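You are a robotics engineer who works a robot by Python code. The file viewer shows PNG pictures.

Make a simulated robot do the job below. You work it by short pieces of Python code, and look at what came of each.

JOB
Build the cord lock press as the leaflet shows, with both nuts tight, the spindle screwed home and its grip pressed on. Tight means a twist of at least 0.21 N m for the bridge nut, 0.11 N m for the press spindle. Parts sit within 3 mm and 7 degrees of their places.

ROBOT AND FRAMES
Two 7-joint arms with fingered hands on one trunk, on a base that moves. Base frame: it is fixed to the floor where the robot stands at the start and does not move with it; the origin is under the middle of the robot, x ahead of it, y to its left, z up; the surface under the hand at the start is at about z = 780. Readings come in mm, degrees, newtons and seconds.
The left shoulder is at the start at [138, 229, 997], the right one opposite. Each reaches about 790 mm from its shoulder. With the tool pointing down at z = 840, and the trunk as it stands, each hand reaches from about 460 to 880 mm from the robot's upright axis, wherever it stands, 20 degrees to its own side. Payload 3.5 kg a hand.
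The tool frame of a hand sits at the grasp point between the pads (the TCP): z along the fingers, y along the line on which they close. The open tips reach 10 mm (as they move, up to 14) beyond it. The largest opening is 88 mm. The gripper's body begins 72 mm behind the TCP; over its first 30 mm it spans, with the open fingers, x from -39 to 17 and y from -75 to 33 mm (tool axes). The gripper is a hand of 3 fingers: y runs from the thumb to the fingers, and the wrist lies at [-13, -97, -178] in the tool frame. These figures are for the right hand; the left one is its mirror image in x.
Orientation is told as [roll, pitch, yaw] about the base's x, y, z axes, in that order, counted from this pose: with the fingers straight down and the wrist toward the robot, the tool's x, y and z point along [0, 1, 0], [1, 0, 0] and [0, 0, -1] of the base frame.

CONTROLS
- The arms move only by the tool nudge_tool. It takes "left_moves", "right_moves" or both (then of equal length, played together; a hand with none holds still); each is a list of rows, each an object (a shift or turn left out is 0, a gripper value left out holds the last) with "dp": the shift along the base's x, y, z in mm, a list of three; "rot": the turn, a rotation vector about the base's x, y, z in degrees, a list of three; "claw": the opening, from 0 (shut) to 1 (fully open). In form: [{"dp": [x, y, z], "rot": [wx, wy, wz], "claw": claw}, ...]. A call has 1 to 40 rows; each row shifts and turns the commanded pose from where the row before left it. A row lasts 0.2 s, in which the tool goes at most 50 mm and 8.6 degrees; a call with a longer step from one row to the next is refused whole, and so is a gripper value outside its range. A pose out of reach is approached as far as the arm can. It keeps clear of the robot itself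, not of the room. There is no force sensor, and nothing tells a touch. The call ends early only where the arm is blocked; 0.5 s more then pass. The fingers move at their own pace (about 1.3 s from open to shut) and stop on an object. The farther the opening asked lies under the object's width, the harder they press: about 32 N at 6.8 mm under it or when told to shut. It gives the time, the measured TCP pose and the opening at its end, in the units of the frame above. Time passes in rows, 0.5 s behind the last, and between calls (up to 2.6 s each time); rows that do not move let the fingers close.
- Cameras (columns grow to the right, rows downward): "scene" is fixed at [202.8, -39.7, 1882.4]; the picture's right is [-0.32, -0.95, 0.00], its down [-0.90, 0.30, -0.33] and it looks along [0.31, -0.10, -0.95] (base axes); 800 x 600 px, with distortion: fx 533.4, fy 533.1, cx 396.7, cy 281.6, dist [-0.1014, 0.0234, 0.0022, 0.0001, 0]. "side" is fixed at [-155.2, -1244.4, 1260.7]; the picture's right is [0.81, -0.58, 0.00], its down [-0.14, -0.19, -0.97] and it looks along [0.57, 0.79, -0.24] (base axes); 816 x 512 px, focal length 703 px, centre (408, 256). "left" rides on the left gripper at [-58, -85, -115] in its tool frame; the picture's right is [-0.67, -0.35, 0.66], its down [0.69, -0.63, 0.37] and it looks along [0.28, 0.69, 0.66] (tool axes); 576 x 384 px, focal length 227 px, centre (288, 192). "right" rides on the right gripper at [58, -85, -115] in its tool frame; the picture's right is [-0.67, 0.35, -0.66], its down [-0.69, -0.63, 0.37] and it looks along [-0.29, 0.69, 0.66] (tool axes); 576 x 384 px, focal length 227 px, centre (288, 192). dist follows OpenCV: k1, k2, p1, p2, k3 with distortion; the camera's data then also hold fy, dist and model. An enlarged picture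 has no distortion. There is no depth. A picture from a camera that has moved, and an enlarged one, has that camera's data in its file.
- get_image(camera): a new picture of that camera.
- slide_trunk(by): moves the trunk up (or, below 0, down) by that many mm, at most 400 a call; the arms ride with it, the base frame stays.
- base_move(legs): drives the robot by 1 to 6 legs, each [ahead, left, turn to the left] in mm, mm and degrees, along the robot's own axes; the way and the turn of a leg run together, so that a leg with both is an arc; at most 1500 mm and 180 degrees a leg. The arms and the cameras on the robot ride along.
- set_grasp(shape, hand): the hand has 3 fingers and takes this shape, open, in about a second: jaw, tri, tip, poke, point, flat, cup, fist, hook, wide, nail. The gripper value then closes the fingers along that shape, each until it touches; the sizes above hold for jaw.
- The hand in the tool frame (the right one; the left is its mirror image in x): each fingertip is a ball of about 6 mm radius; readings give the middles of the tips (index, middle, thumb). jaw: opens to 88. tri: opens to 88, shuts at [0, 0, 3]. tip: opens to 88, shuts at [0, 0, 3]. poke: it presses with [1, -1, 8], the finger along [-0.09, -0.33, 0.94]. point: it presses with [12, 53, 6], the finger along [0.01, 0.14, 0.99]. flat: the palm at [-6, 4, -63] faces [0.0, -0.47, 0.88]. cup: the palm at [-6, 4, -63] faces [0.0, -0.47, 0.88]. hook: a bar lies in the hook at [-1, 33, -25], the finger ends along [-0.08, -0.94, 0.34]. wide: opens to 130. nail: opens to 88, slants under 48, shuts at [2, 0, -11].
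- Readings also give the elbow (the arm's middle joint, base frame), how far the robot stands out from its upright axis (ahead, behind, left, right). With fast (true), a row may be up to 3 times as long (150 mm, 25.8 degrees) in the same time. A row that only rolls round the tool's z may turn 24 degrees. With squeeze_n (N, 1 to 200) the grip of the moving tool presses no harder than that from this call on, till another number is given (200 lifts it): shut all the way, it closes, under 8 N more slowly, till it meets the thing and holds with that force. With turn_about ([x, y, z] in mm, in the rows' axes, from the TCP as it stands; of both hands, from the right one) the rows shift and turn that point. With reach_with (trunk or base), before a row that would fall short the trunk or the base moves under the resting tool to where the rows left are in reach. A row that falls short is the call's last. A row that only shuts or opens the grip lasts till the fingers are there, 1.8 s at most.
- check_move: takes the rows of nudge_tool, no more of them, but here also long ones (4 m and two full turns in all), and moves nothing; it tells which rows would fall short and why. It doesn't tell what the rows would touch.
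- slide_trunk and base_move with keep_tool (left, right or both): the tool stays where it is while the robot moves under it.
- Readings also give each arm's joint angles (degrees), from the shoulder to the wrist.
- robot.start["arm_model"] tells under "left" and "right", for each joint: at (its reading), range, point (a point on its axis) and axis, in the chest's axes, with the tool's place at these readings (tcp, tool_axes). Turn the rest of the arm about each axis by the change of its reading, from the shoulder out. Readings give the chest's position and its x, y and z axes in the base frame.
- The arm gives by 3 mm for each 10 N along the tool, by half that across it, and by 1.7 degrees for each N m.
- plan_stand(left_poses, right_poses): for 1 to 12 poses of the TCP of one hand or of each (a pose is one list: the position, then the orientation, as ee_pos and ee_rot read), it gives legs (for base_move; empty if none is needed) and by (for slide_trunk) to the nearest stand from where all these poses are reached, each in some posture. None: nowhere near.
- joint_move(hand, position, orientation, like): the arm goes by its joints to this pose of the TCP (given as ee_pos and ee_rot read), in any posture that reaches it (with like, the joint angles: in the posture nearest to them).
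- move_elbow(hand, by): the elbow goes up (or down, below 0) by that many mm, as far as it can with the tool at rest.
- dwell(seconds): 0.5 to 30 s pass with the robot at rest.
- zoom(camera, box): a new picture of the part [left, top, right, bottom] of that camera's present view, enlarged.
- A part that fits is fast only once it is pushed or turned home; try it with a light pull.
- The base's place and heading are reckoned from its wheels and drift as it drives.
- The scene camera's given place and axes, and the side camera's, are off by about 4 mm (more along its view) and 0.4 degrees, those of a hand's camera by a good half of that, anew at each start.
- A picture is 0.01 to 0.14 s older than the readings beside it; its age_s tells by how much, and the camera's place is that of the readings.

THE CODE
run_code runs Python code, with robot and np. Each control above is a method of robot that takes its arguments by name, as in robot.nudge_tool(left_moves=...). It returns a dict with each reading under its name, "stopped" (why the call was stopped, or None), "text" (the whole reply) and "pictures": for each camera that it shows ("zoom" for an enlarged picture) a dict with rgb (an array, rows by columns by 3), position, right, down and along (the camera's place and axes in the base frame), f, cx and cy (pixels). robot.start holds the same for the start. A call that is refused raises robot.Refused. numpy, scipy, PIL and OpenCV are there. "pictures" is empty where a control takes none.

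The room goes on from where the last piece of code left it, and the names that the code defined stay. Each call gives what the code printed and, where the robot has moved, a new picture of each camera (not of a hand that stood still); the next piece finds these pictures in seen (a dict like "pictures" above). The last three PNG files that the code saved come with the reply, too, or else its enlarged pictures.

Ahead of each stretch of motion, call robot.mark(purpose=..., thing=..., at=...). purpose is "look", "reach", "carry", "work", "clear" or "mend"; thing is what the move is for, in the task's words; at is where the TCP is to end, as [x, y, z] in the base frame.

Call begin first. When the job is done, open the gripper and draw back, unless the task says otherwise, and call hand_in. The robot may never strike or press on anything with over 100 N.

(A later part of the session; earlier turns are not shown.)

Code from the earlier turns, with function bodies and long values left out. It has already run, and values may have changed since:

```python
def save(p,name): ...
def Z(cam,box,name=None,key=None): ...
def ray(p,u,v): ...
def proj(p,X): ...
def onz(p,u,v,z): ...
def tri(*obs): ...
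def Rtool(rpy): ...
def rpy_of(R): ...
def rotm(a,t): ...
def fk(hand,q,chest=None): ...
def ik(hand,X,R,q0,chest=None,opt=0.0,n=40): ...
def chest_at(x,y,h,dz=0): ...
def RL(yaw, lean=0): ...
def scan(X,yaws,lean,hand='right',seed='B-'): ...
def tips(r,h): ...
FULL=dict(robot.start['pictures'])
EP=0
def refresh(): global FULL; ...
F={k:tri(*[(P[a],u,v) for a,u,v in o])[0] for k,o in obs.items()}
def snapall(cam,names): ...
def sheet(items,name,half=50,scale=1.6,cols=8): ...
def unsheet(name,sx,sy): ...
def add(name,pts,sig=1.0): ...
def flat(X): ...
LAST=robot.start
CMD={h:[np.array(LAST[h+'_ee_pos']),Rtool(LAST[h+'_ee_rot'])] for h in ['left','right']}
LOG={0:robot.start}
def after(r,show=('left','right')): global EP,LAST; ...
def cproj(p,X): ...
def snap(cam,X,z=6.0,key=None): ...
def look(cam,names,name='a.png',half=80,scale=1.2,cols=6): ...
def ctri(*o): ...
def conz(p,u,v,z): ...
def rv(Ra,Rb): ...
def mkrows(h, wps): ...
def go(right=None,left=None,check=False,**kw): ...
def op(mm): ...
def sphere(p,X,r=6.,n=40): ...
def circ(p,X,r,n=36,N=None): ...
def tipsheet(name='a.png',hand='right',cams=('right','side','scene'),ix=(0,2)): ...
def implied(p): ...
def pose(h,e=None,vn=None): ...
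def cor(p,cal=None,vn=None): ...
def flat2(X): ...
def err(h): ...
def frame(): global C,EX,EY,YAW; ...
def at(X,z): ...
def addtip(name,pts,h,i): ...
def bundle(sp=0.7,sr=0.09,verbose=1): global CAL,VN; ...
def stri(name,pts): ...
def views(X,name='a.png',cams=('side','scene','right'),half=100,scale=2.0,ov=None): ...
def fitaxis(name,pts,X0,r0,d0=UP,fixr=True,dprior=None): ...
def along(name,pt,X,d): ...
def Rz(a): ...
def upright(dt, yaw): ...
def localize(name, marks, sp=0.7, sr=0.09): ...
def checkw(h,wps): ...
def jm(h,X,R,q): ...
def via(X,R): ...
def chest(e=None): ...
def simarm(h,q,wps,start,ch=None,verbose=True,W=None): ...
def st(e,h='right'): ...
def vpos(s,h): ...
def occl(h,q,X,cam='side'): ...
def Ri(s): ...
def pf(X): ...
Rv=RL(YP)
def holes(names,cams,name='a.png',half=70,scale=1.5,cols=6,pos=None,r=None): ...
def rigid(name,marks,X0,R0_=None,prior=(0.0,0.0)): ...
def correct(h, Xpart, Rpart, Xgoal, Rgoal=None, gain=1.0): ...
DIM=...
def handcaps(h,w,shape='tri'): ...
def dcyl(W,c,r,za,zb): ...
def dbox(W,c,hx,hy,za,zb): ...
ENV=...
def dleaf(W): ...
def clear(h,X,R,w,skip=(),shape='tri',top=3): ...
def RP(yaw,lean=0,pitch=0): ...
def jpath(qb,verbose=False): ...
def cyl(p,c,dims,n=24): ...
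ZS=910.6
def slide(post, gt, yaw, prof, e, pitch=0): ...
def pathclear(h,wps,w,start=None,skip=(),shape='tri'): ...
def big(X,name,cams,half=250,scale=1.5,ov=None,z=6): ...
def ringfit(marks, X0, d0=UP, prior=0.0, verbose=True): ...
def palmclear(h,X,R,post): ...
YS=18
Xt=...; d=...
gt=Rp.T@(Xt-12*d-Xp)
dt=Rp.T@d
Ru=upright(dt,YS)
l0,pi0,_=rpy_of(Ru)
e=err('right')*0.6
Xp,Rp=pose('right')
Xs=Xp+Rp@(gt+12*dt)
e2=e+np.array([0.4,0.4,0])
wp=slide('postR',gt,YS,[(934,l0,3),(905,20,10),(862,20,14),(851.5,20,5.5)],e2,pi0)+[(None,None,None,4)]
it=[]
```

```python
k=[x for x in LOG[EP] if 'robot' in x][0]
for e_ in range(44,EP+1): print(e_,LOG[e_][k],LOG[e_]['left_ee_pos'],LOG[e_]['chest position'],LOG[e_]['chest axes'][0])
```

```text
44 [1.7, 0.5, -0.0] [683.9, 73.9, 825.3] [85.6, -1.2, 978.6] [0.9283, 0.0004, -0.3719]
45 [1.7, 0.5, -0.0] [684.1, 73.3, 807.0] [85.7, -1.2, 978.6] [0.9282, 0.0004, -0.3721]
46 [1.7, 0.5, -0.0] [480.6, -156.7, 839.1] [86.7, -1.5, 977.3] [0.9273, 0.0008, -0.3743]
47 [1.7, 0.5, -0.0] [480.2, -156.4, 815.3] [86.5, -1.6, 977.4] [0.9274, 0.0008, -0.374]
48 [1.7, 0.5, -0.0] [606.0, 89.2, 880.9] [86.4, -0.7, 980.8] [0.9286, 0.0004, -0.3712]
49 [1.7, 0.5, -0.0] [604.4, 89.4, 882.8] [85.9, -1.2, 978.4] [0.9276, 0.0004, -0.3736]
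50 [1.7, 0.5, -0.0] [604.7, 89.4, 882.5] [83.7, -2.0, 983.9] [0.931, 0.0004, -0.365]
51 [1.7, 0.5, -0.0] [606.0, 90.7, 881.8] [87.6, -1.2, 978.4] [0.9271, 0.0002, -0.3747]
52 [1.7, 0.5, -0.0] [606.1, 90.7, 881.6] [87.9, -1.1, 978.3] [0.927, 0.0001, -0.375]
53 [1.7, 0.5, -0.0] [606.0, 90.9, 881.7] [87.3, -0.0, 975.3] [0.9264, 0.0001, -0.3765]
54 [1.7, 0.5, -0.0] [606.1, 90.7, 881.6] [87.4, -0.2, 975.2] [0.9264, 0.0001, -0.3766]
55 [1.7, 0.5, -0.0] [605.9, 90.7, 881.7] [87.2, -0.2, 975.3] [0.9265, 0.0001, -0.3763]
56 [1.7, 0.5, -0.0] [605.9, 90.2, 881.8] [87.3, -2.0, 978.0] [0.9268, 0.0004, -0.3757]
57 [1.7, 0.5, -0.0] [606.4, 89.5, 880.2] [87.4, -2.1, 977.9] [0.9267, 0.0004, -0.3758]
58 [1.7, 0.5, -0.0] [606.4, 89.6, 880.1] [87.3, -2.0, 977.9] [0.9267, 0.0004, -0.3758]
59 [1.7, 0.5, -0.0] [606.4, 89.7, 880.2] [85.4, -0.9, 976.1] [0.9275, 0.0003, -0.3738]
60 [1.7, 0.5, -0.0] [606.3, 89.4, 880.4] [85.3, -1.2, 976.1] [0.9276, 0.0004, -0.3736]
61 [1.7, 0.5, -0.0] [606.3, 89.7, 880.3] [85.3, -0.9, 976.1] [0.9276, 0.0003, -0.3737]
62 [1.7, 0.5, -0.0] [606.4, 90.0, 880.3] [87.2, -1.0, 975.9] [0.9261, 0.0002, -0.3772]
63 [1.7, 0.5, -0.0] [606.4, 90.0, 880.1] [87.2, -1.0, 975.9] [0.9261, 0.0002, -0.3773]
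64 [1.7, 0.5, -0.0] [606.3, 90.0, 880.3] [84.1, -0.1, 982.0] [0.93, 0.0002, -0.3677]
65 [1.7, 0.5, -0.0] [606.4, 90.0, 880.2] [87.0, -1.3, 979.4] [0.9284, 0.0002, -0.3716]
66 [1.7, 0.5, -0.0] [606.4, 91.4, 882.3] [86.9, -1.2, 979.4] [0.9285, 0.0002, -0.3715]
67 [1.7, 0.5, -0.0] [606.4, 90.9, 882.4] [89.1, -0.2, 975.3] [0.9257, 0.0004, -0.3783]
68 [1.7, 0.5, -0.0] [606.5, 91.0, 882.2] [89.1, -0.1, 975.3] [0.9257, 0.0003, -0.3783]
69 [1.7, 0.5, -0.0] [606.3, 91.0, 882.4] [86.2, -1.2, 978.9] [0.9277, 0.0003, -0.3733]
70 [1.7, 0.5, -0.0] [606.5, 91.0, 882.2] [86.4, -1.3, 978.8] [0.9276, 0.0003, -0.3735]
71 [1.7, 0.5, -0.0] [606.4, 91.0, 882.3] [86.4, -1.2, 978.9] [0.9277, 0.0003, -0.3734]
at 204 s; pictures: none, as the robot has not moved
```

```python
PG=at((F['gyL']+F['gyR'])/2,803.2)
lw=[(PG+[0,0,22],Rv,None,20),(PG,Rv,None,8),(None,None,None,4)]
print('left');o=simarm('left',LAST['left_joint angles'],lw+[(PG+[0,0,60],Rv),(np.array([560,20,965.]),Rv),(at(C,965),Rv),(at(C,872),Rv)],st(EP,'left'))
p0,Rc=CMD['right'];xr=Rc[:,0]*[1,1,0]
for yaw in (-11,10,30):
  print(yaw)
  RPu=RL(yaw);XP=at(F['pu1'],819.5)-RPu@[0,-1.8,3]
  wp=[(p0+[0,0,25]-xr*6,None,None,14),(p0+[0,0,55]-xr*50,None,None,30),(np.array([515,-400,900.]),RL(yaw,6),op(28),40),(XP+[0,0,45],RPu,None,25),(None,None,None,4)]
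  pathclear('right',wp+[(XP,RPu)],40,skip=('pu1',))
  o=simarm('right',LAST['right_joint angles'],wp+[(XP,RPu),(XP+[0,0,60],RPu),(np.array([510,-330,990.]),RPu),(at(C,990),RPu),(at(C,885),RPu)],st(EP,'right'));print(occl('right',o[3][0],at(F['postR'],920)),occl('right',o[3][0],at(F['postL'],920)),occl('right',o[-1][0],at(C,880)))
```

```text
left
[606.  89. 825.] [  78.   40.  -33.  110.   85. -123.   91.] e0 m34 [404. 346. 865.] 865
[606.  89. 803.] [  75.   40.  -33.  110.   81. -120.   89.] e0 m34 [396. 347. 849.] 849
[606.  89. 803.] [  75.   40.  -33.  110.   81. -120.   89.] e0 m34 [396. 347. 849.] 849
[606.  89. 863.] [  83.   42.  -32.  109.   92. -128.   95.] e0 m35 [415. 344. 892.] 859
[560.  20. 965.] [ 107.   40.  -42.  106.  114. -137.  116.] e0 m27 [ 441.  298. 1002.] 904
[ 480. -156.  965.] [ 125.   15.  -55.   90.  114. -136.  133.] e0 m28 [ 428.  143. 1053.] 1008
[ 480. -156.  872.] [ 113.   13.  -60.   97.  101. -132.  134.] e0 m32 [437. 149. 984.] 984
-11
   [ 472. -235.  877.] (6.1, 'sprR', np.float64(0.25))
   [ 486. -274.  907.] (13.8, 'postR', np.float64(0.12))
   [ 515. -400.  900.] (42.6, 'postR', np.float64(0.05))
   [ 538. -465.  868.] (27.0, 'guard', np.float64(1.0))
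   [ 538. -465.  868.] (27.0, 'guard', np.float64(1.0))
   [ 538. -465.  822.] (6.5, 'guard', np.float64(1.0))
[ 472. -235.  877.] [ 92. 116. -67. 137. 111. -39.  46.] e0 m7 [ 166. -519. 1076.] 1076
[ 486. -274.  907.] [ 95. 119. -67. 129. 129. -45.  30.] e0 m15 [ 150. -518. 1080.] 1078
[ 515. -400.  900.] [ 89. 120. -61. 122. 108. -64.  64.] e0 m22 [ 144. -516. 1087.] 1081
[ 538. -465.  868.] [ 85. 117. -66. 112. 103. -60.  54.] e0 m30 [ 159. -518. 1079.] 1079
[ 538. -465.  868.] [ 85. 117. -66. 112. 103. -60.  54.] e0 m30 [ 159. -518. 1079.] 1079
[ 538. -465.  822.] [ 82. 116. -70. 113.  94. -51.  56.] e0 m31 [ 166. -520. 1073.] 1073
[ 538. -465.  882.] [ 87. 117. -65. 111. 106. -62.  53.] e0 m30 [ 158. -518. 1080.] 1076
[ 510. -330.  990.] [ 101.  104.  -46.  121.  122. -106.   90.] e0 m23 [ 217. -512. 1074.] 1074
[ 480. -156.  990.] [ 125.   75.  -60.  128.  135. -130.  137.] e0 m16 [ 344. -427. 1105.] 1072
[ 480. -156.  885.] [ 109.   73.  -62.  138.  115. -123.  141.] e0 m6 [ 361. -436. 1048.] 1048
54.0 27.0 67.0
10
   [ 472. -235.  877.] (6.1, 'sprR', np.float64(0.25))
   [ 486. -274.  907.] (13.8, 'postR', np.float64(0.12))
   [ 515. -400.  900.] (42.3, 'postR', np.float64(0.05))
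   [ 538. -464.  868.] (26.1, 'guard', np.float64(1.0))
   [ 538. -464.  868.] (26.1, 'guard', np.float64(1.0))
   [ 538. -464.  822.] (4.7, 'guard', np.float64(1.0))
[ 472. -235.  877.] [ 92. 116. -67. 137. 111. -39.  46.] e0 m7 [ 166. -519. 1076.] 1076
[ 486. -274.  907.] [ 95. 119. -67. 129. 129. -45.  30.] e0 m15 [ 150. -518. 1080.] 1078
[ 515. -400.  900.] [ 93. 120. -67. 115. 125. -59.  28.] e0 m27 [ 145. -518. 1082.] 1081
[ 538. -464.  868.] [ 90. 117. -73. 105. 122. -54.  15.] e0 m30 [ 158. -520. 1076.] 1076
[ 538. -464.  868.] [ 90. 117. -73. 105. 122. -54.  15.] e0 m30 [ 158. -520. 1076.] 1076
[ 538. -464.  822.] [ 87. 116. -77. 107. 117. -44.  14.] e0 m31 [ 165. -521. 1071.] 1071
[ 538. -464.  882.] [ 91. 117. -71. 105. 124. -57.  16.] e0 m30 [ 157. -519. 1077.] 1073
[ 510. -330.  990.] [102. 109. -51. 118. 126. -88.  56.] e0 m26 [ 193. -515. 1078.] 1078
[ 480. -156.  990.] [ 120.   81.  -55.  129.  126. -110.  103.] e0 m15 [ 323. -453. 1091.] 1076
[ 480. -156.  885.] [ 104.   81.  -58.  139.  105. -100.  106.] e0 m5 [ 329. -466. 1043.] 1043
47.0 22.0 54.0
30
   [ 472. -235.  877.] (6.1, 'sprR', np.float64(0.25))
   [ 486. -274.  907.] (13.8, 'postR', np.float64(0.12))
   [ 515. -400.  900.] (41.9, 'postR', np.float64(0.05))
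   [ 538. -464.  868.] (27.8, 'guard', np.float64(1.0))
   [ 538. -464.  868.] (27.8, 'guard', np.float64(1.0))
   [ 538. -464.  822.] (7.8, 'guard', np.float64(1.0))
[ 472. -235.  877.] [ 92. 116. -67. 137. 111. -39.  46.] e0 m7 [ 166. -519. 1076.] 1076
[ 486. -274.  907.] [ 95. 119. -67. 129. 129. -45.  30.] e0 m15 [ 150. -518. 1080.] 1078
[ 515. -400.  900.] [ 96. 116. -72. 106. 144. -65.  -1.] e0 m20 [ 161. -520. 1075.] 1075
[ 538. -464.  868.] [ 94. 114. -77.  97. 143. -60. -16.] e0 m21 [ 172. -521. 1069.] 1069
[ 538. -464.  868.] [ 94. 114. -77.  97. 143. -60. -16.] e0 m21 [ 172. -521. 1069.] 1069
[ 538. -464.  822.] [ 90. 113. -81.  99. 141. -51. -22.] e0 m23 [ 177. -522. 1064.] 1064
[ 538. -464.  882.] [ 95. 114. -75.  96. 143. -64. -14.] e0 m21 [ 171. -521. 1070.] 1066
[ 510. -330.  990.] [106. 110. -58. 112. 138. -83.  27.] e0 m26 [ 191. -516. 1078.] 1072
[ 480. -156.  990.] [118.  87. -57. 126. 126. -92.  71.] e0 m18 [ 301. -471. 1088.] 1078
[ 480. -156.  885.] [103.  88. -60. 137. 104. -78.  73.] e0 m7 [ 301. -484. 1050.] 1050
41.0 16.0 54.0
at 204 s; pictures: none, as the robot has not moved
```

```python
robot.mark(purpose='clear',thing='second spring',at=[486,-274,907])
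r=go(right=[(None,None,op(40),4)])
RPu=RL(-11)
wp=[(p0+[0,0,25]-xr*6,None,None,14),(p0+[0,0,62]-xr*50,None,None,30),(np.array([528,-435,925.]),RPu,op(28),40)]
robot.mark(purpose='reach',thing='grey plate',at=[float(a) for a in PG])
r=go(right=wp,left=lw)
r=go(left=[(None,None,0.0,4)],squeeze_n=25)
print(tips(LAST,'left')-PG)
views(PG,'a.png',('side','scene','left'),half=200,scale=1.3)
```

```text
EP 72 t 205.1 stopped None
right [ 468.  -228.8  853.4] [20.2 -5.6 18.2] err [-1.69  1.07  0.97] [0.15 0.18 0.22] w 37.0 
   tips [[8.5, 26.0, 4.1], [-7.0, 26.5, 3.5], [-0.5, -26.6, 3.2]] q [89.5, 114.3, -68.5, 139.5, 100.6, -34.9, 51.4]
EP 73 t 207.4 stopped None
right [ 526.3 -434.6  926. ] [  0.3  -0.2 -10.9] err [-1.7  0.4  1. ] [ 0.26 -0.25  0.1 ] w 28.2 
   tips [[7.8, 20.3, 2.3], [-8.0, 19.9, 3.4], [-0.2, -20.9, 2.6]] q [87.2, 118.7, -55.6, 114.9, 111.5, -72.3, 59.4]
left [605.8  90.  805.8] [  0.    0.1 -11.2] err [-0.39  1.03  2.6 ] [0.02 0.1  0.06] w 58.8 
   tips [[-7.2, 35.7, 3.1], [7.3, 35.6, 3.7], [0.0, -35.2, 2.0]] q [75.0, 40.0, -32.8, 110.0, 80.9, -120.4, 89.1]
EP 74 t 208.7 stopped None
left [605.7  90.4 805.7] [  0.    0.2 -11.2] err [-0.49  1.43  2.5 ] [0.04 0.2  0.06] w 39.2 
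   tips [[-6.6, 26.1, 4.7], [7.1, 26.7, 3.3], [-0.2, -25.1, 2.9]] q [74.9, 40.0, -32.8, 110.0, 80.9, -120.4, 89.0]
[[ 23.811 -10.107  -2.291]
 [ 27.065   3.214  -0.893]
 [-25.164   6.114  -0.312]]
at 209 s; pictures: scene, right, left, side, a.png
```

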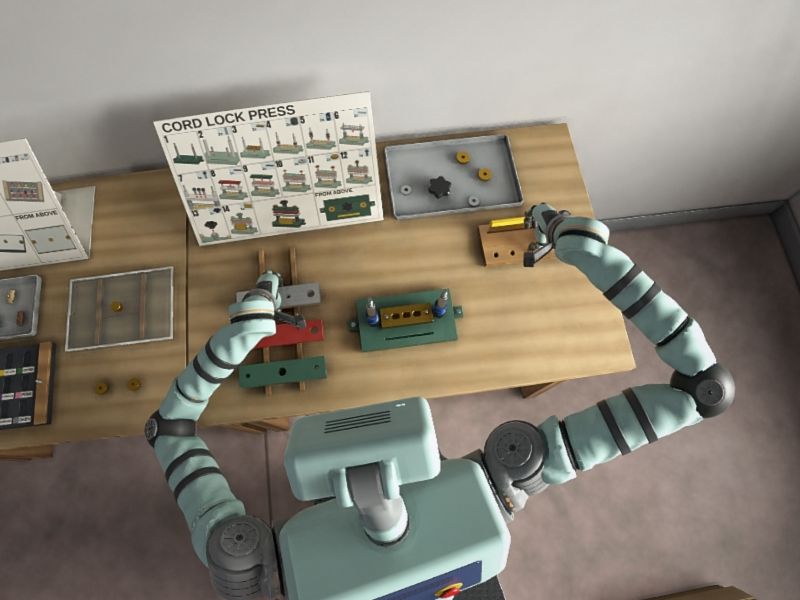

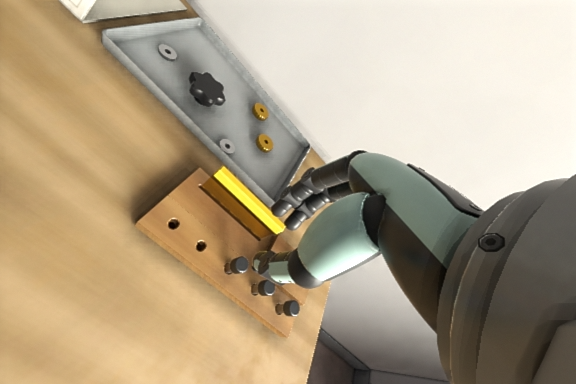

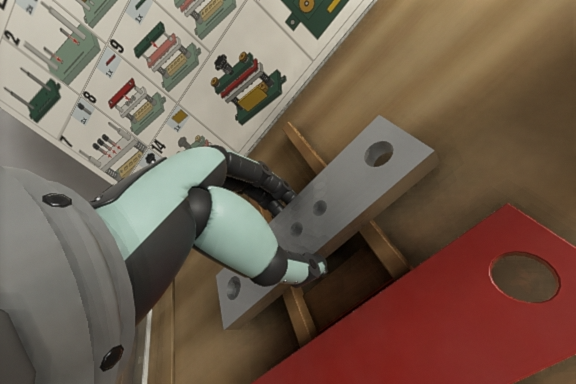

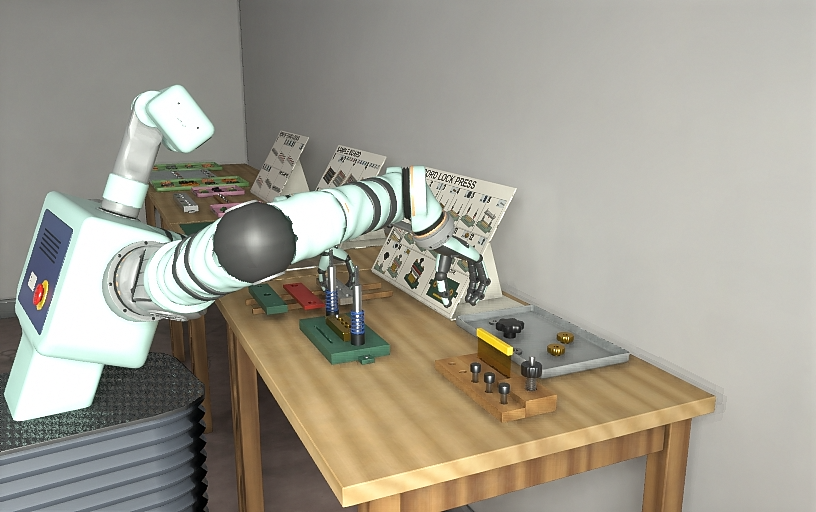

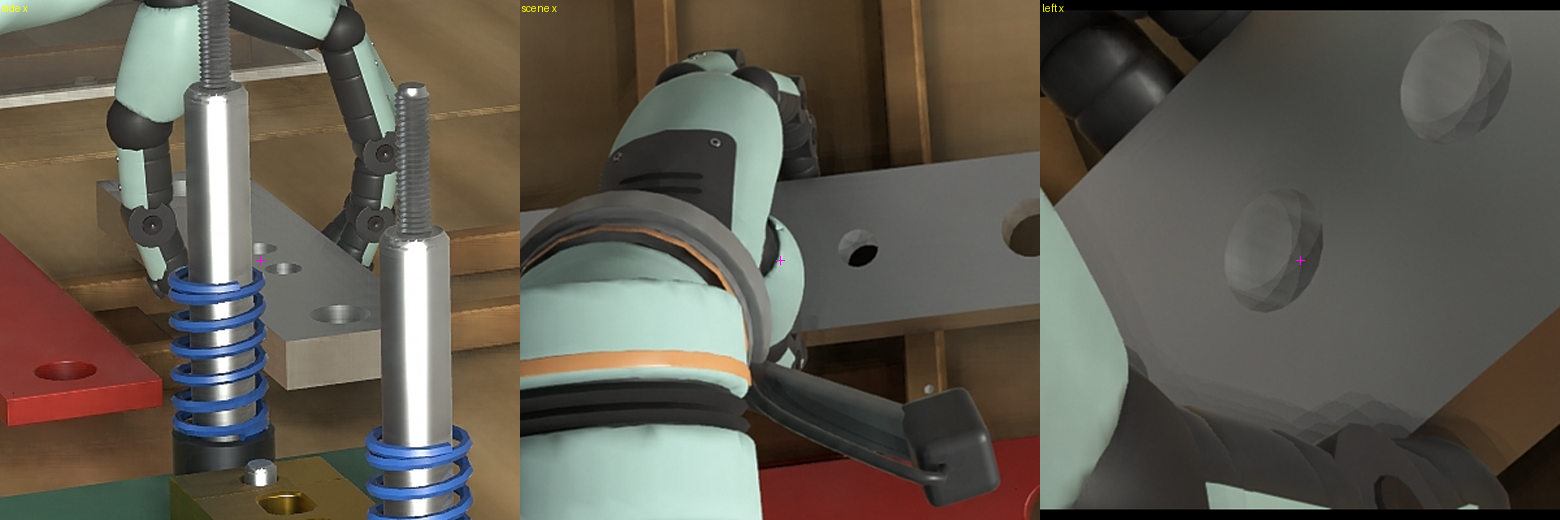

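```python
def platepos(h,names,Xs):
    return {n:Xs[n] for n in names}
ref=FULL['left']['rgb'].copy()
HG=at(C,961)
lw=[(PG+[0,0,10],None,None,5),(PG+[0,0,55],None,None,22),(np.array([565,20,950.]),None,None,40),(HG+[12,30,14],None,None,42),(HG+[2,5,8],None,None,16),(HG,None,None,6),(None,None,None,4)]
robot.mark(purpose='carry',thing='grey plate',at=[float(a) for a in at(C,872)])
r=go(left=lw)
off=HG-PG;HP={n:F[n]+off for n in ('gyL','gy1','gy2','gy3','gyR')}
holes(['gyL','gy1','gy2','gy3','gyR'],['left','scene','side'],'b.png',half=110,scale=1.4,cols=5,pos=HP,r={'gyL':8.7,'gyR':8.7,'gy1':5.5,'gy2':5.5,'gy3':5.5})
```

```text
EP 75 t 212.4 stopped None
left [ 479.9 -155.3  962. ] [  0.    0.2 -11.2] err [-0.29  0.34  1.  ] [0.04 0.2  0.06] w 34.1 
   tips [[-7.7, 25.5, 3.5], [7.1, 25.4, 3.4], [-0.1, -23.8, 1.4]] q [124.5, 15.8, -55.9, 90.8, 113.2, -134.6, 132.9]
at 212 s; pictures: scene, left, side, b.png
```

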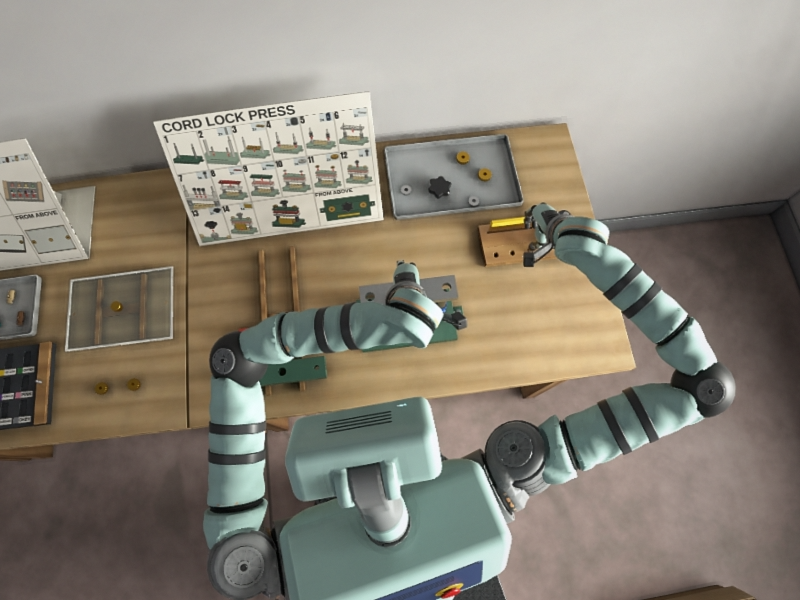

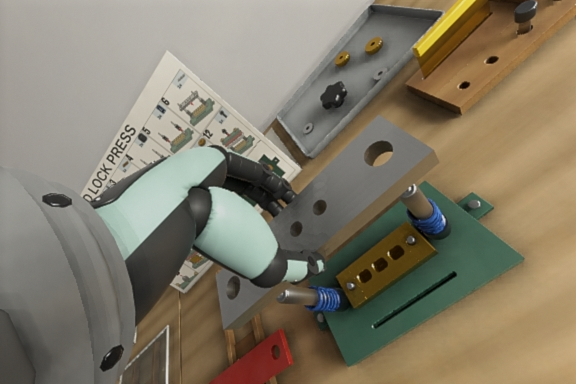

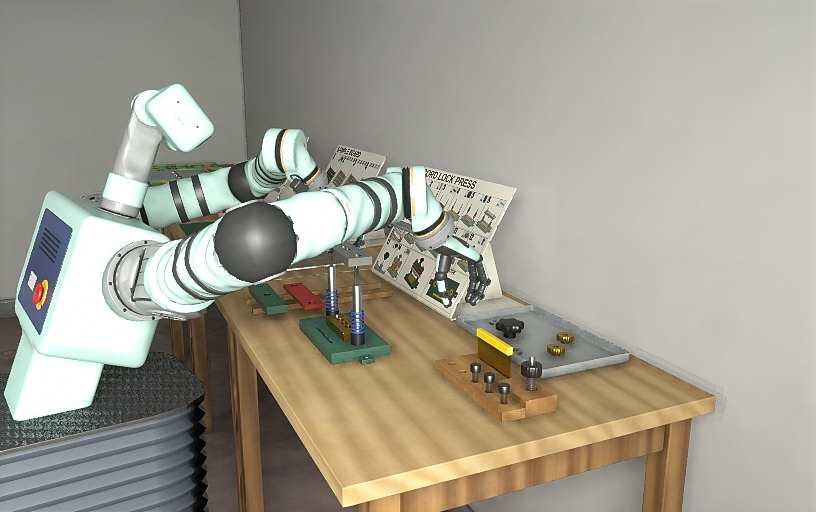

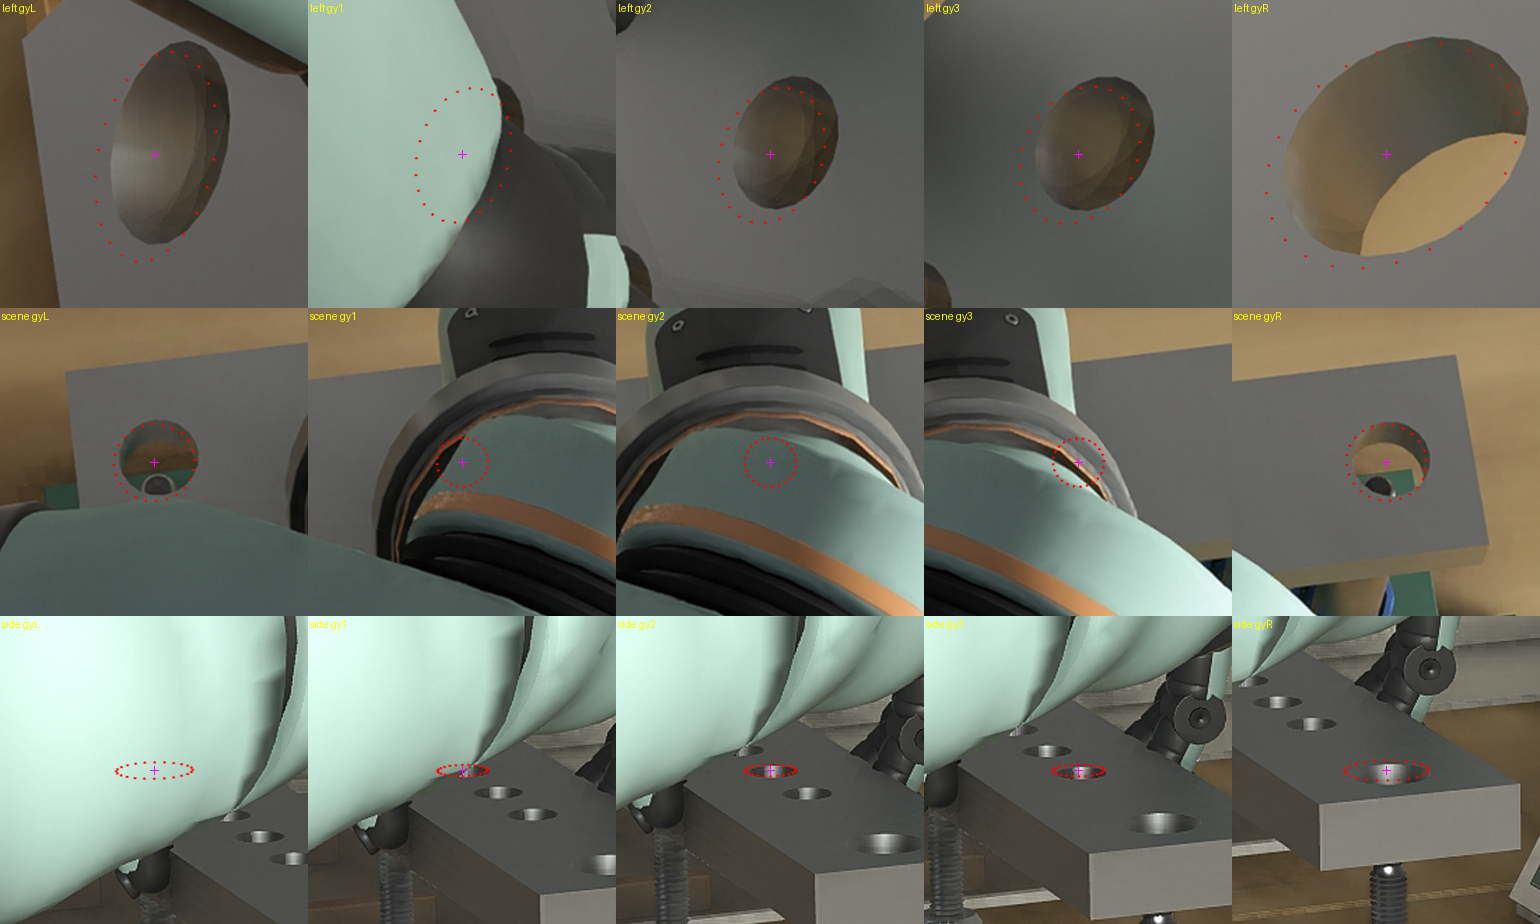

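```python
H2=at(C,924.5)+[-0.4,0.7,0]
r=go(left=[(H2+[0,0,28],None,None,5),(H2+[0,0,4],None,None,8),(H2,None,None,4),(None,None,None,4)])
zt=924.5+3.6
HP={'gyL':at(F['postL'],zt),'gyR':at(F['postR'],zt),'gy2':at(C,zt),'gy3':at(C-22*EY,zt),'postL':F['postL'],'postR':F['postR']}
holes(['gyL','gyR','gy2','gy3'],['left','scene','side'],'b.png',half=130,scale=1.5,cols=4,pos=HP,r={'gyL':8.4,'gyR':8.4,'gy1':5.3,'gy2':5.3,'gy3':5.3})
```

```text
EP 76 t 213.9 stopped None
left [ 478.8 -154.7  925.1] [  0.    0.2 -11.2] err [-0.99  0.24  0.6 ] [0.04 0.2  0.06] w 33.9 
   tips [[-6.7, 26.3, 3.2], [7.8, 25.6, 3.1], [0.7, -24.0, 1.6]] q [119.7, 15.1, -57.5, 94.3, 108.6, -133.8, 134.4]
at 214 s; pictures: scene, left, side, b.png
```

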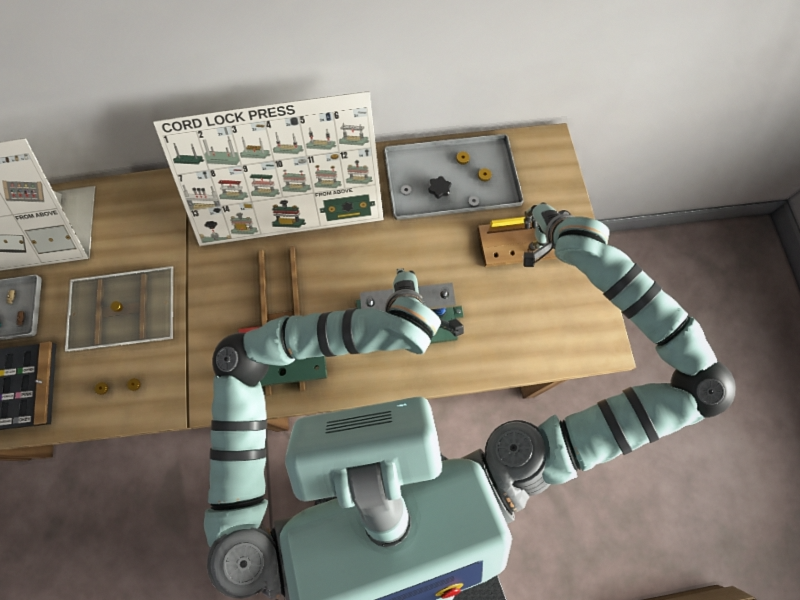

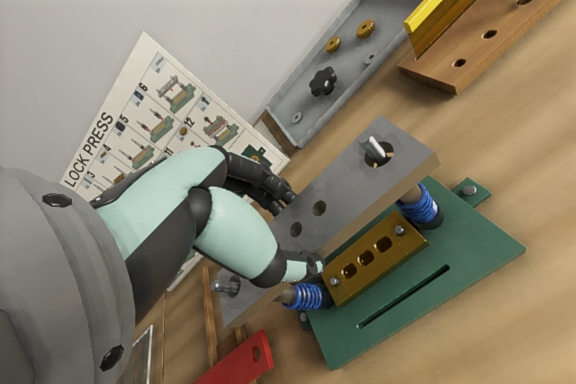

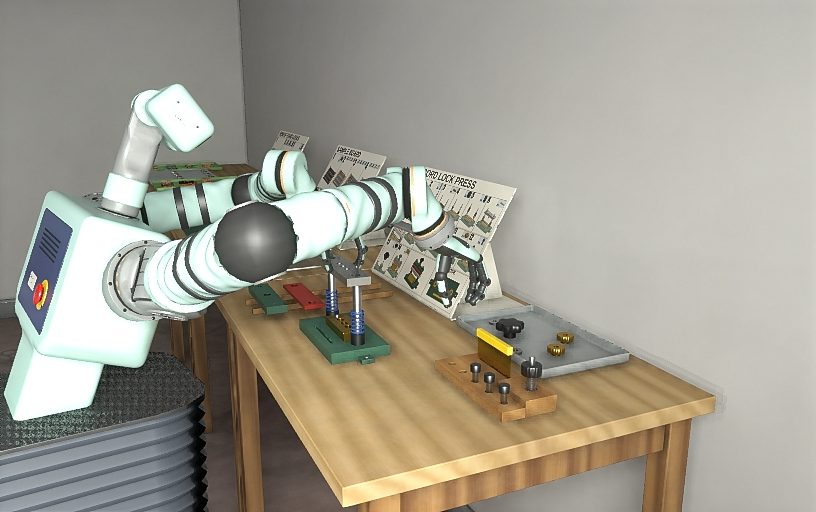

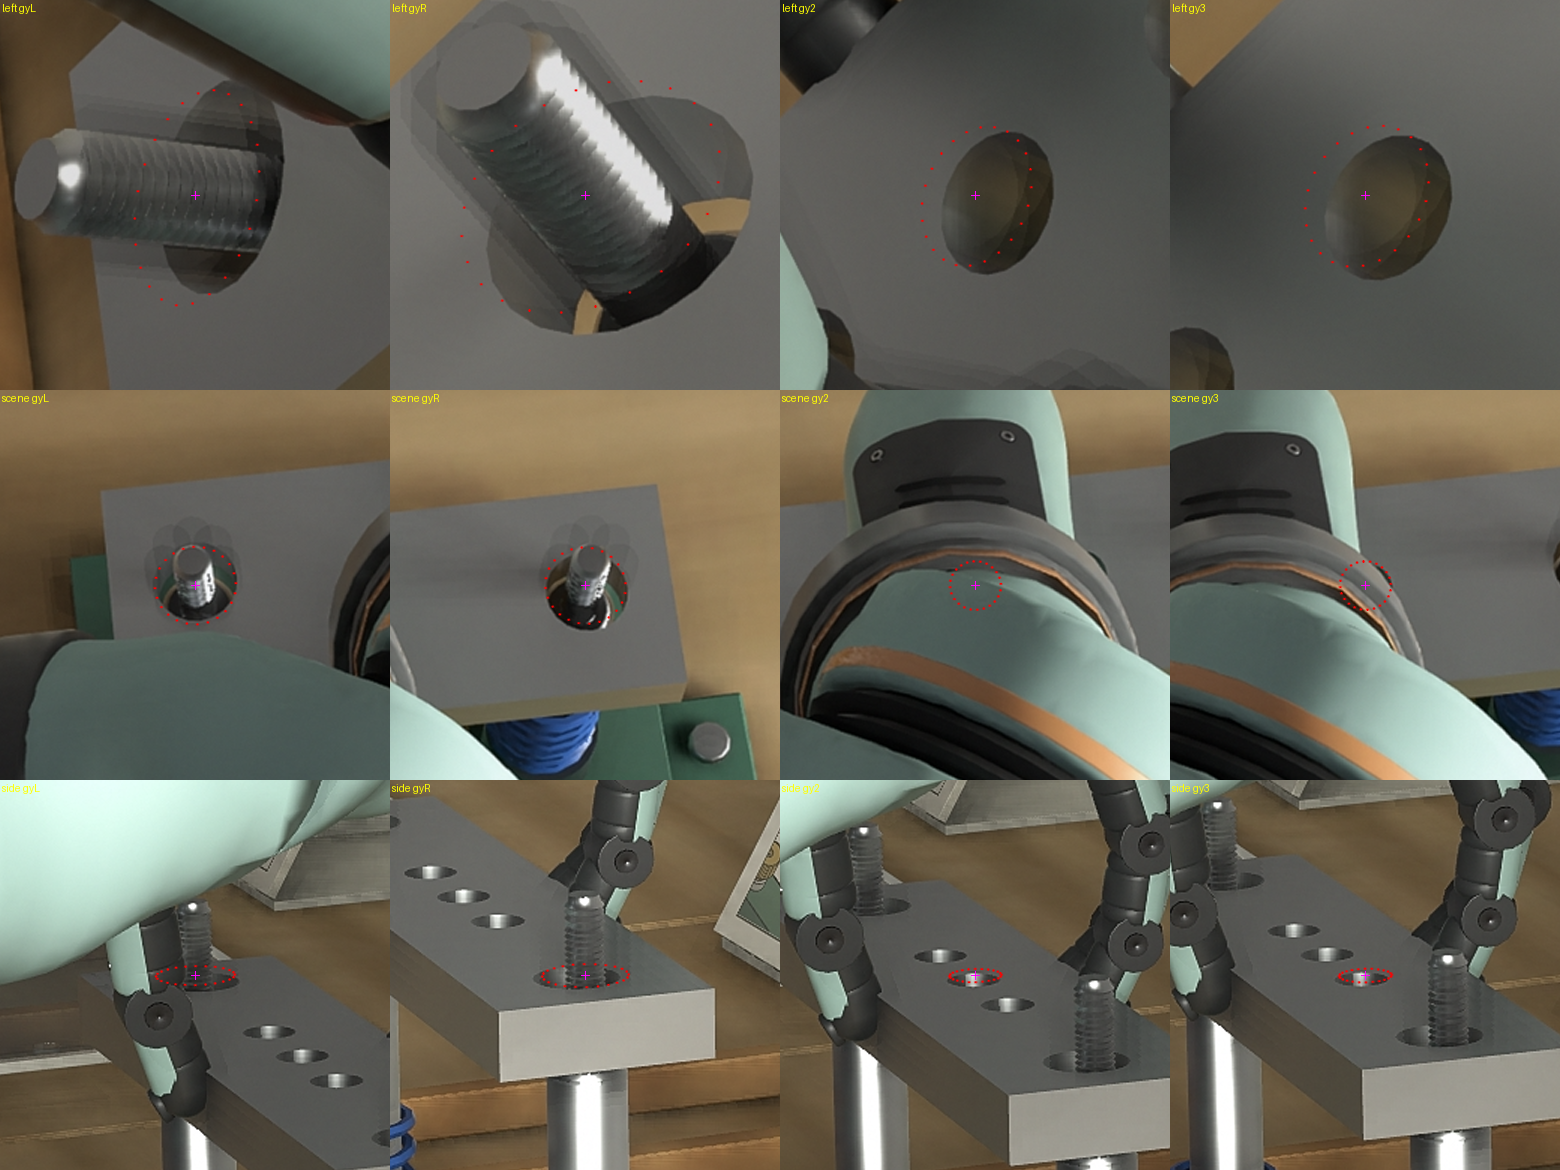

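```python
localize('b.png',[(36,180,'postL'),(485,68,'postR')])
XG,RG=rigid('b.png',[(223,187,(0,70,0)),(620,215,(0,-70,0)),(998,203,(0,0,0)),(1388,208,(0,-22,0)),(196,584,(0,70,0)),(586,590,(0,-70,0)),(577,979,(0,-70,0)),(973,980,(0,0,0)),(1361,980,(0,-22,0)),(197,981,(0,70,0))],at(C,zt),prior=(0,0.3))
for n,(a,b) in (('postL',(191,561)),('postR',(591,561))): print(conz(*unsheet('b.png',a,b)[:3],F[n][2])-F[n])
print(F['postL'],F['postR'],C)
```

```text
loc ('left', 76) [ 0.3   0.15  0.64  0.02 -0.   -0.02] [-0.3 -0.1  0.1  0. ]
part [ -0.5  -0.3 927.1] -0.4852488665456433 -0.2895333055822474 rot(x,y,z in press axes) [-0.37 -0.   -0.88] res [-0.35  0.32 -0.33 -0.14 -0.05  0.08  0.03 -0.04  0.12  0.07  0.24  0.55  0.22  0.01  0.07  0.09  0.15  0.    0.25  0.17]
[ 0.233  0.047 -0.   ]
[0.039 0.205 0.   ]
[493.892 -86.961 944.383] [ 466.505 -224.303  944.387] [ 480.194 -155.636  800.52 ]
at 214 s; pictures: none, as the robot has not moved
```

```python
Pn,Rn=correct('left',XG,RG,at(C,XG[2]),gain=0.9);print(Pn-CMD['left'][0])
r=go(left=[(Pn+[0,0,-1],Rn,None,2),(Pn+[0,0,-11],Rn,None,2.5),(Pn+[0,0,-20],Rn,None,4.5),(None,None,None,4)])
zt=XG[2]-20
HP={'gyL':at(F['postL'],zt),'gyR':at(F['postR'],zt),'gy2':at(C,zt),'gy3':at(C-22*EY,zt)}
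holes(['gyL','gyR'],['left','side'],'b.png',half=130,scale=1.5,cols=4,pos=HP,r=8.4)
```

```text
[0.523 0.205 0.005]
EP 77 t 215.7 stopped None
left [ 480.1 -152.8  907. ] [  0.    0.1 -10.7] err [-0.22  1.93  2.49] [-0.31  0.16 -0.23] w 33.4 
   tips [[-6.7, 26.3, 3.2], [7.8, 25.6, 3.1], [1.4, -25.7, 1.9]] q [117.7, 14.8, -59.2, 95.4, 106.1, -132.6, 135.0]
at 216 s; pictures: scene, left, side, b.png
```

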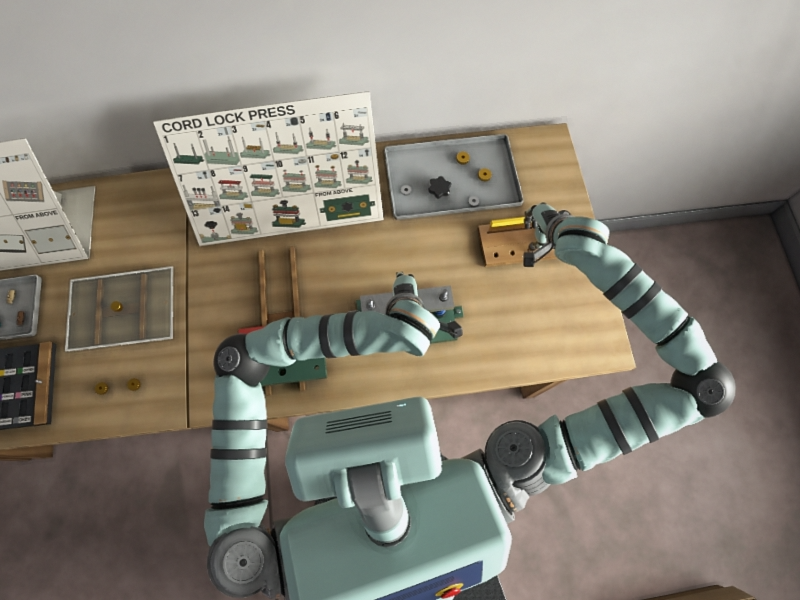

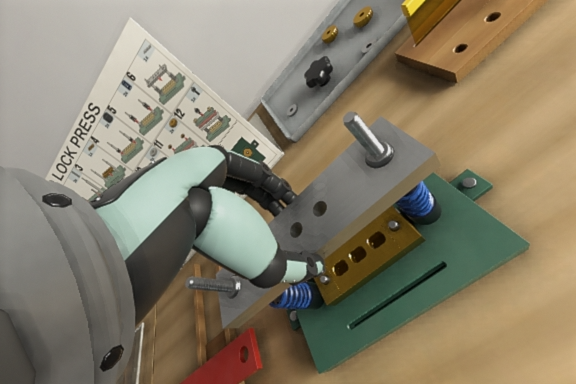

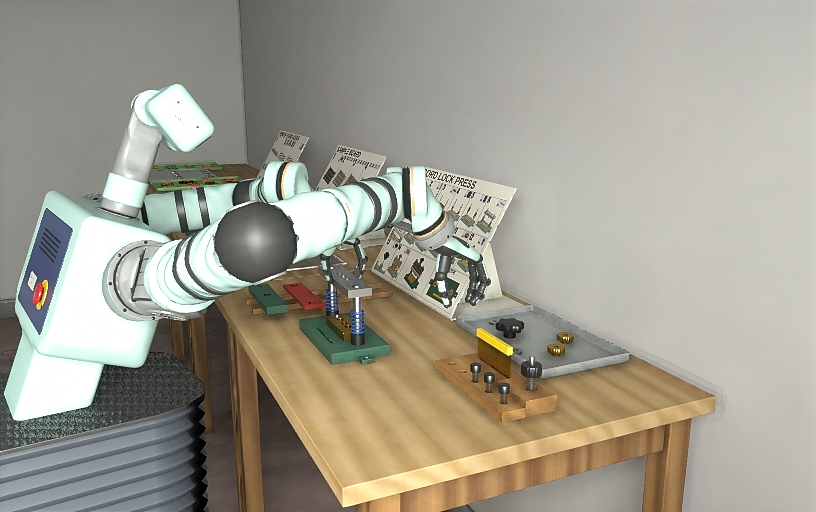

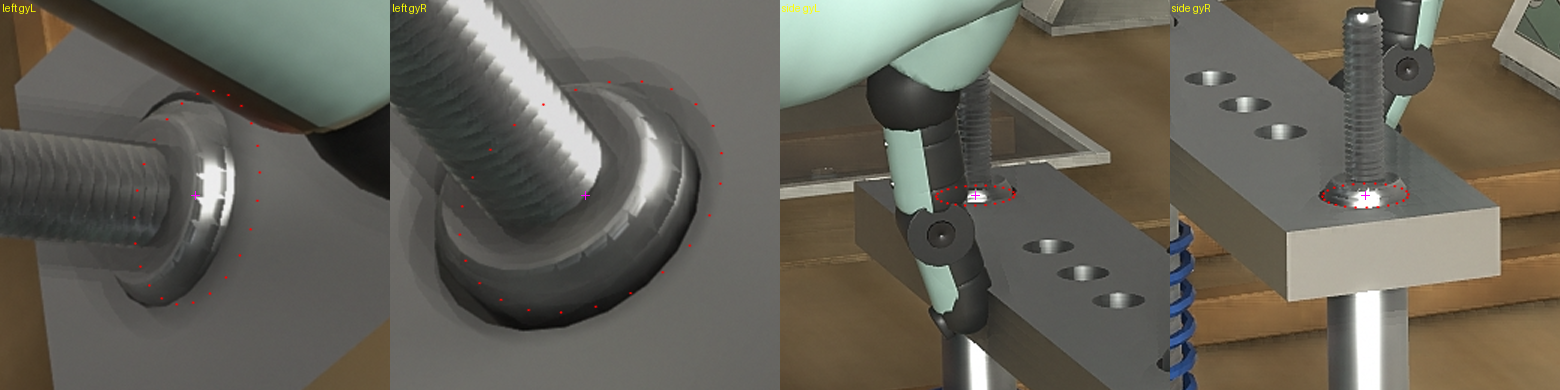

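```python
r=go(left=[(at(Pn,880),Rn,None,8),(at(Pn,872),Rn,None,4),(None,None,None,4)])
zt=874.7
views(at(F['postR'],860),'a.png',('side',),half=230,scale=2,ov=lambda p:[circ(p,at(F['postR'],zt),8.4),circ(p,at(F['postL'],zt),8.4),circ(p,at(F['postR'],860.8),12)])
```

```text
EP 78 t 217.2 stopped None
left [ 479.9 -153.4  875.1] [  0.1   0.  -10.8] err [-0.42  1.33  3.1 ] [-0.23  0.05 -0.33] w 33.4 
   tips [[-6.7, 26.3, 3.2], [7.8, 25.6, 3.1], [0.9, -24.8, 2.4]] q [113.3, 13.8, -60.6, 96.9, 101.3, -131.7, 135.0]
at 217 s; pictures: scene, left, side, a.png
```

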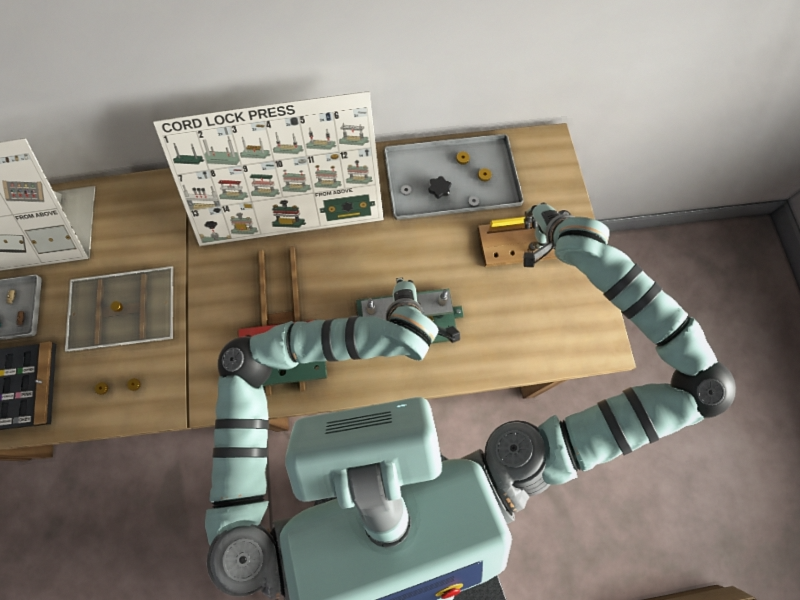

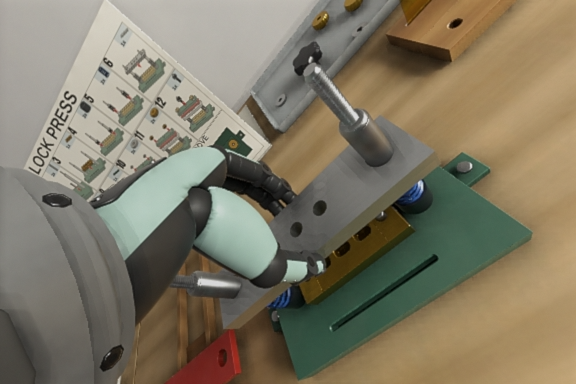

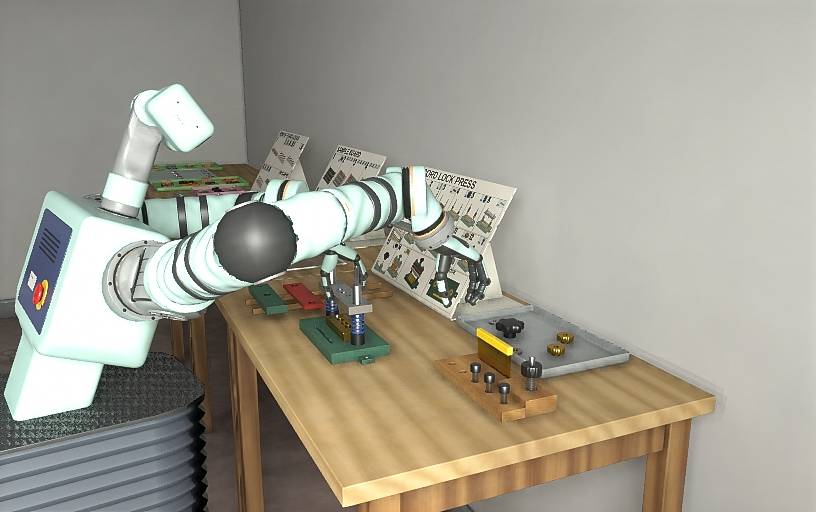

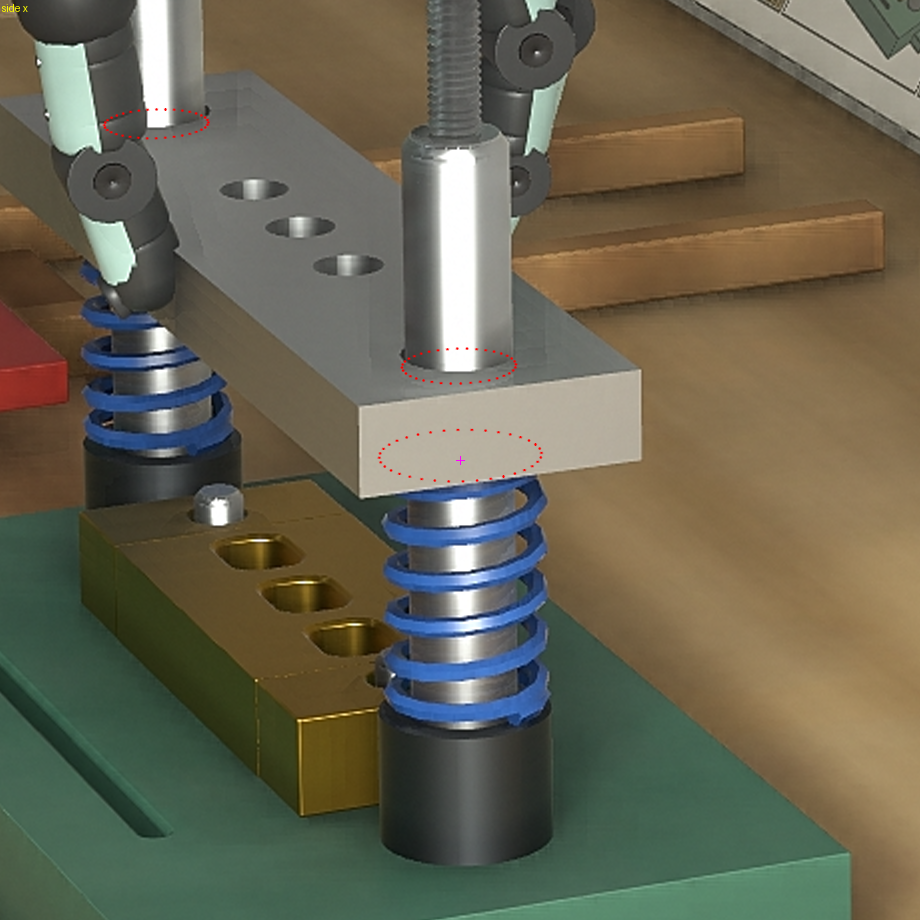

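```python
ENV['grey']=lambda W:dbox(W,C,22,88,861,875.5)
PR=at((F['rdL']+F['rdR'])/2,799.6);print(PR,F['rdL'],F['rdR'])
pl=CMD['left'][0]
lw=[(pl+[0,0,25],Rv,None,13),(at(pl,935)+EY*20,None,None,28),(at(pl,945)+EY*110+EX*5,None,None,45),(at(PR,880),None,op(56),42),(None,None,None,4)]
pathclear('left',lw,58)
o=simarm('left',LAST['left_joint angles'],lw+[(PR,Rv)],st(EP,'left'))
XP=at(F['pu1'],820)-RPu@[0,-1.8,3]
wp=[(XP+[0,0,40],RPu,None,25),(XP+[0,0,10],None,None,15),(XP,None,None,5),(None,None,None,4)]
pathclear('right',wp,28,skip=('pu1',));print(clear('right',XP,RPu,28))
it=[]
for n in ('pu1','pu2','pu3','spin'):
    p=snap('right',F[n]);it.append((p,cproj(p,F[n]),'right '+n,cyl(p,F[n],DIM['pu'])))
sheet(it,'a.png',half=130,scale=1.5,cols=4)
```

```text
[527.79  104.787 799.6  ] [541.52  173.36  800.534] [514.06   36.213 800.549]
   [ 480. -155.  897.] (6.1, 'grey', np.float64(0.25))
   [ 484. -135.  935.] (20.3, 'grey', np.float64(0.14))
   [507. -48. 945.] (21.4, 'postL', np.float64(0.6))
   [528. 105. 880.] (44.1, 'postL', np.float64(0.04))
   [528. 105. 880.] (89.0, 'table', np.float64(1.0))
[ 480. -155.  897.] [ 116.   14.  -59.   96.  104. -132.  134.] e0 m32 [ 436.  150. 1003.] 1003
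[ 484. -135.  935.] [ 119.   19.  -57.   97.  111. -134.  134.] e0 m30 [ 438.  167. 1030.] 1016
[507. -48. 945.] [ 114.   33.  -52.  109.  115. -135.  130.] e0 m29 [ 445.  250. 1024.] 1024
[528. 105. 880.] [  86.   54.  -36.  126.  106. -131.  112.] e0 m18 [399. 391. 931.] 931
[528. 105. 880.] [  86.   54.  -36.  126.  106. -131.  112.] e0 m18 [399. 391. 931.] 931
[528. 105. 800.] [  71.   49.  -36.  128.   89. -126.  105.] e0 m16 [376. 390. 858.] 858
   [ 538. -465.  863.] (25.0, 'guard', np.float64(1.0))
   [ 538. -465.  833.] (10.1, 'guard', np.float64(1.0))
   [ 538. -465.  823.] (6.5, 'guard', np.float64(1.0))
   [ 538. -465.  823.] (6.5, 'guard', np.float64(1.0))
[(3.2, 'pu1'), (6.5, 'guard'), (16.0, 'rack')]
at 217 s; pictures: a.png
```

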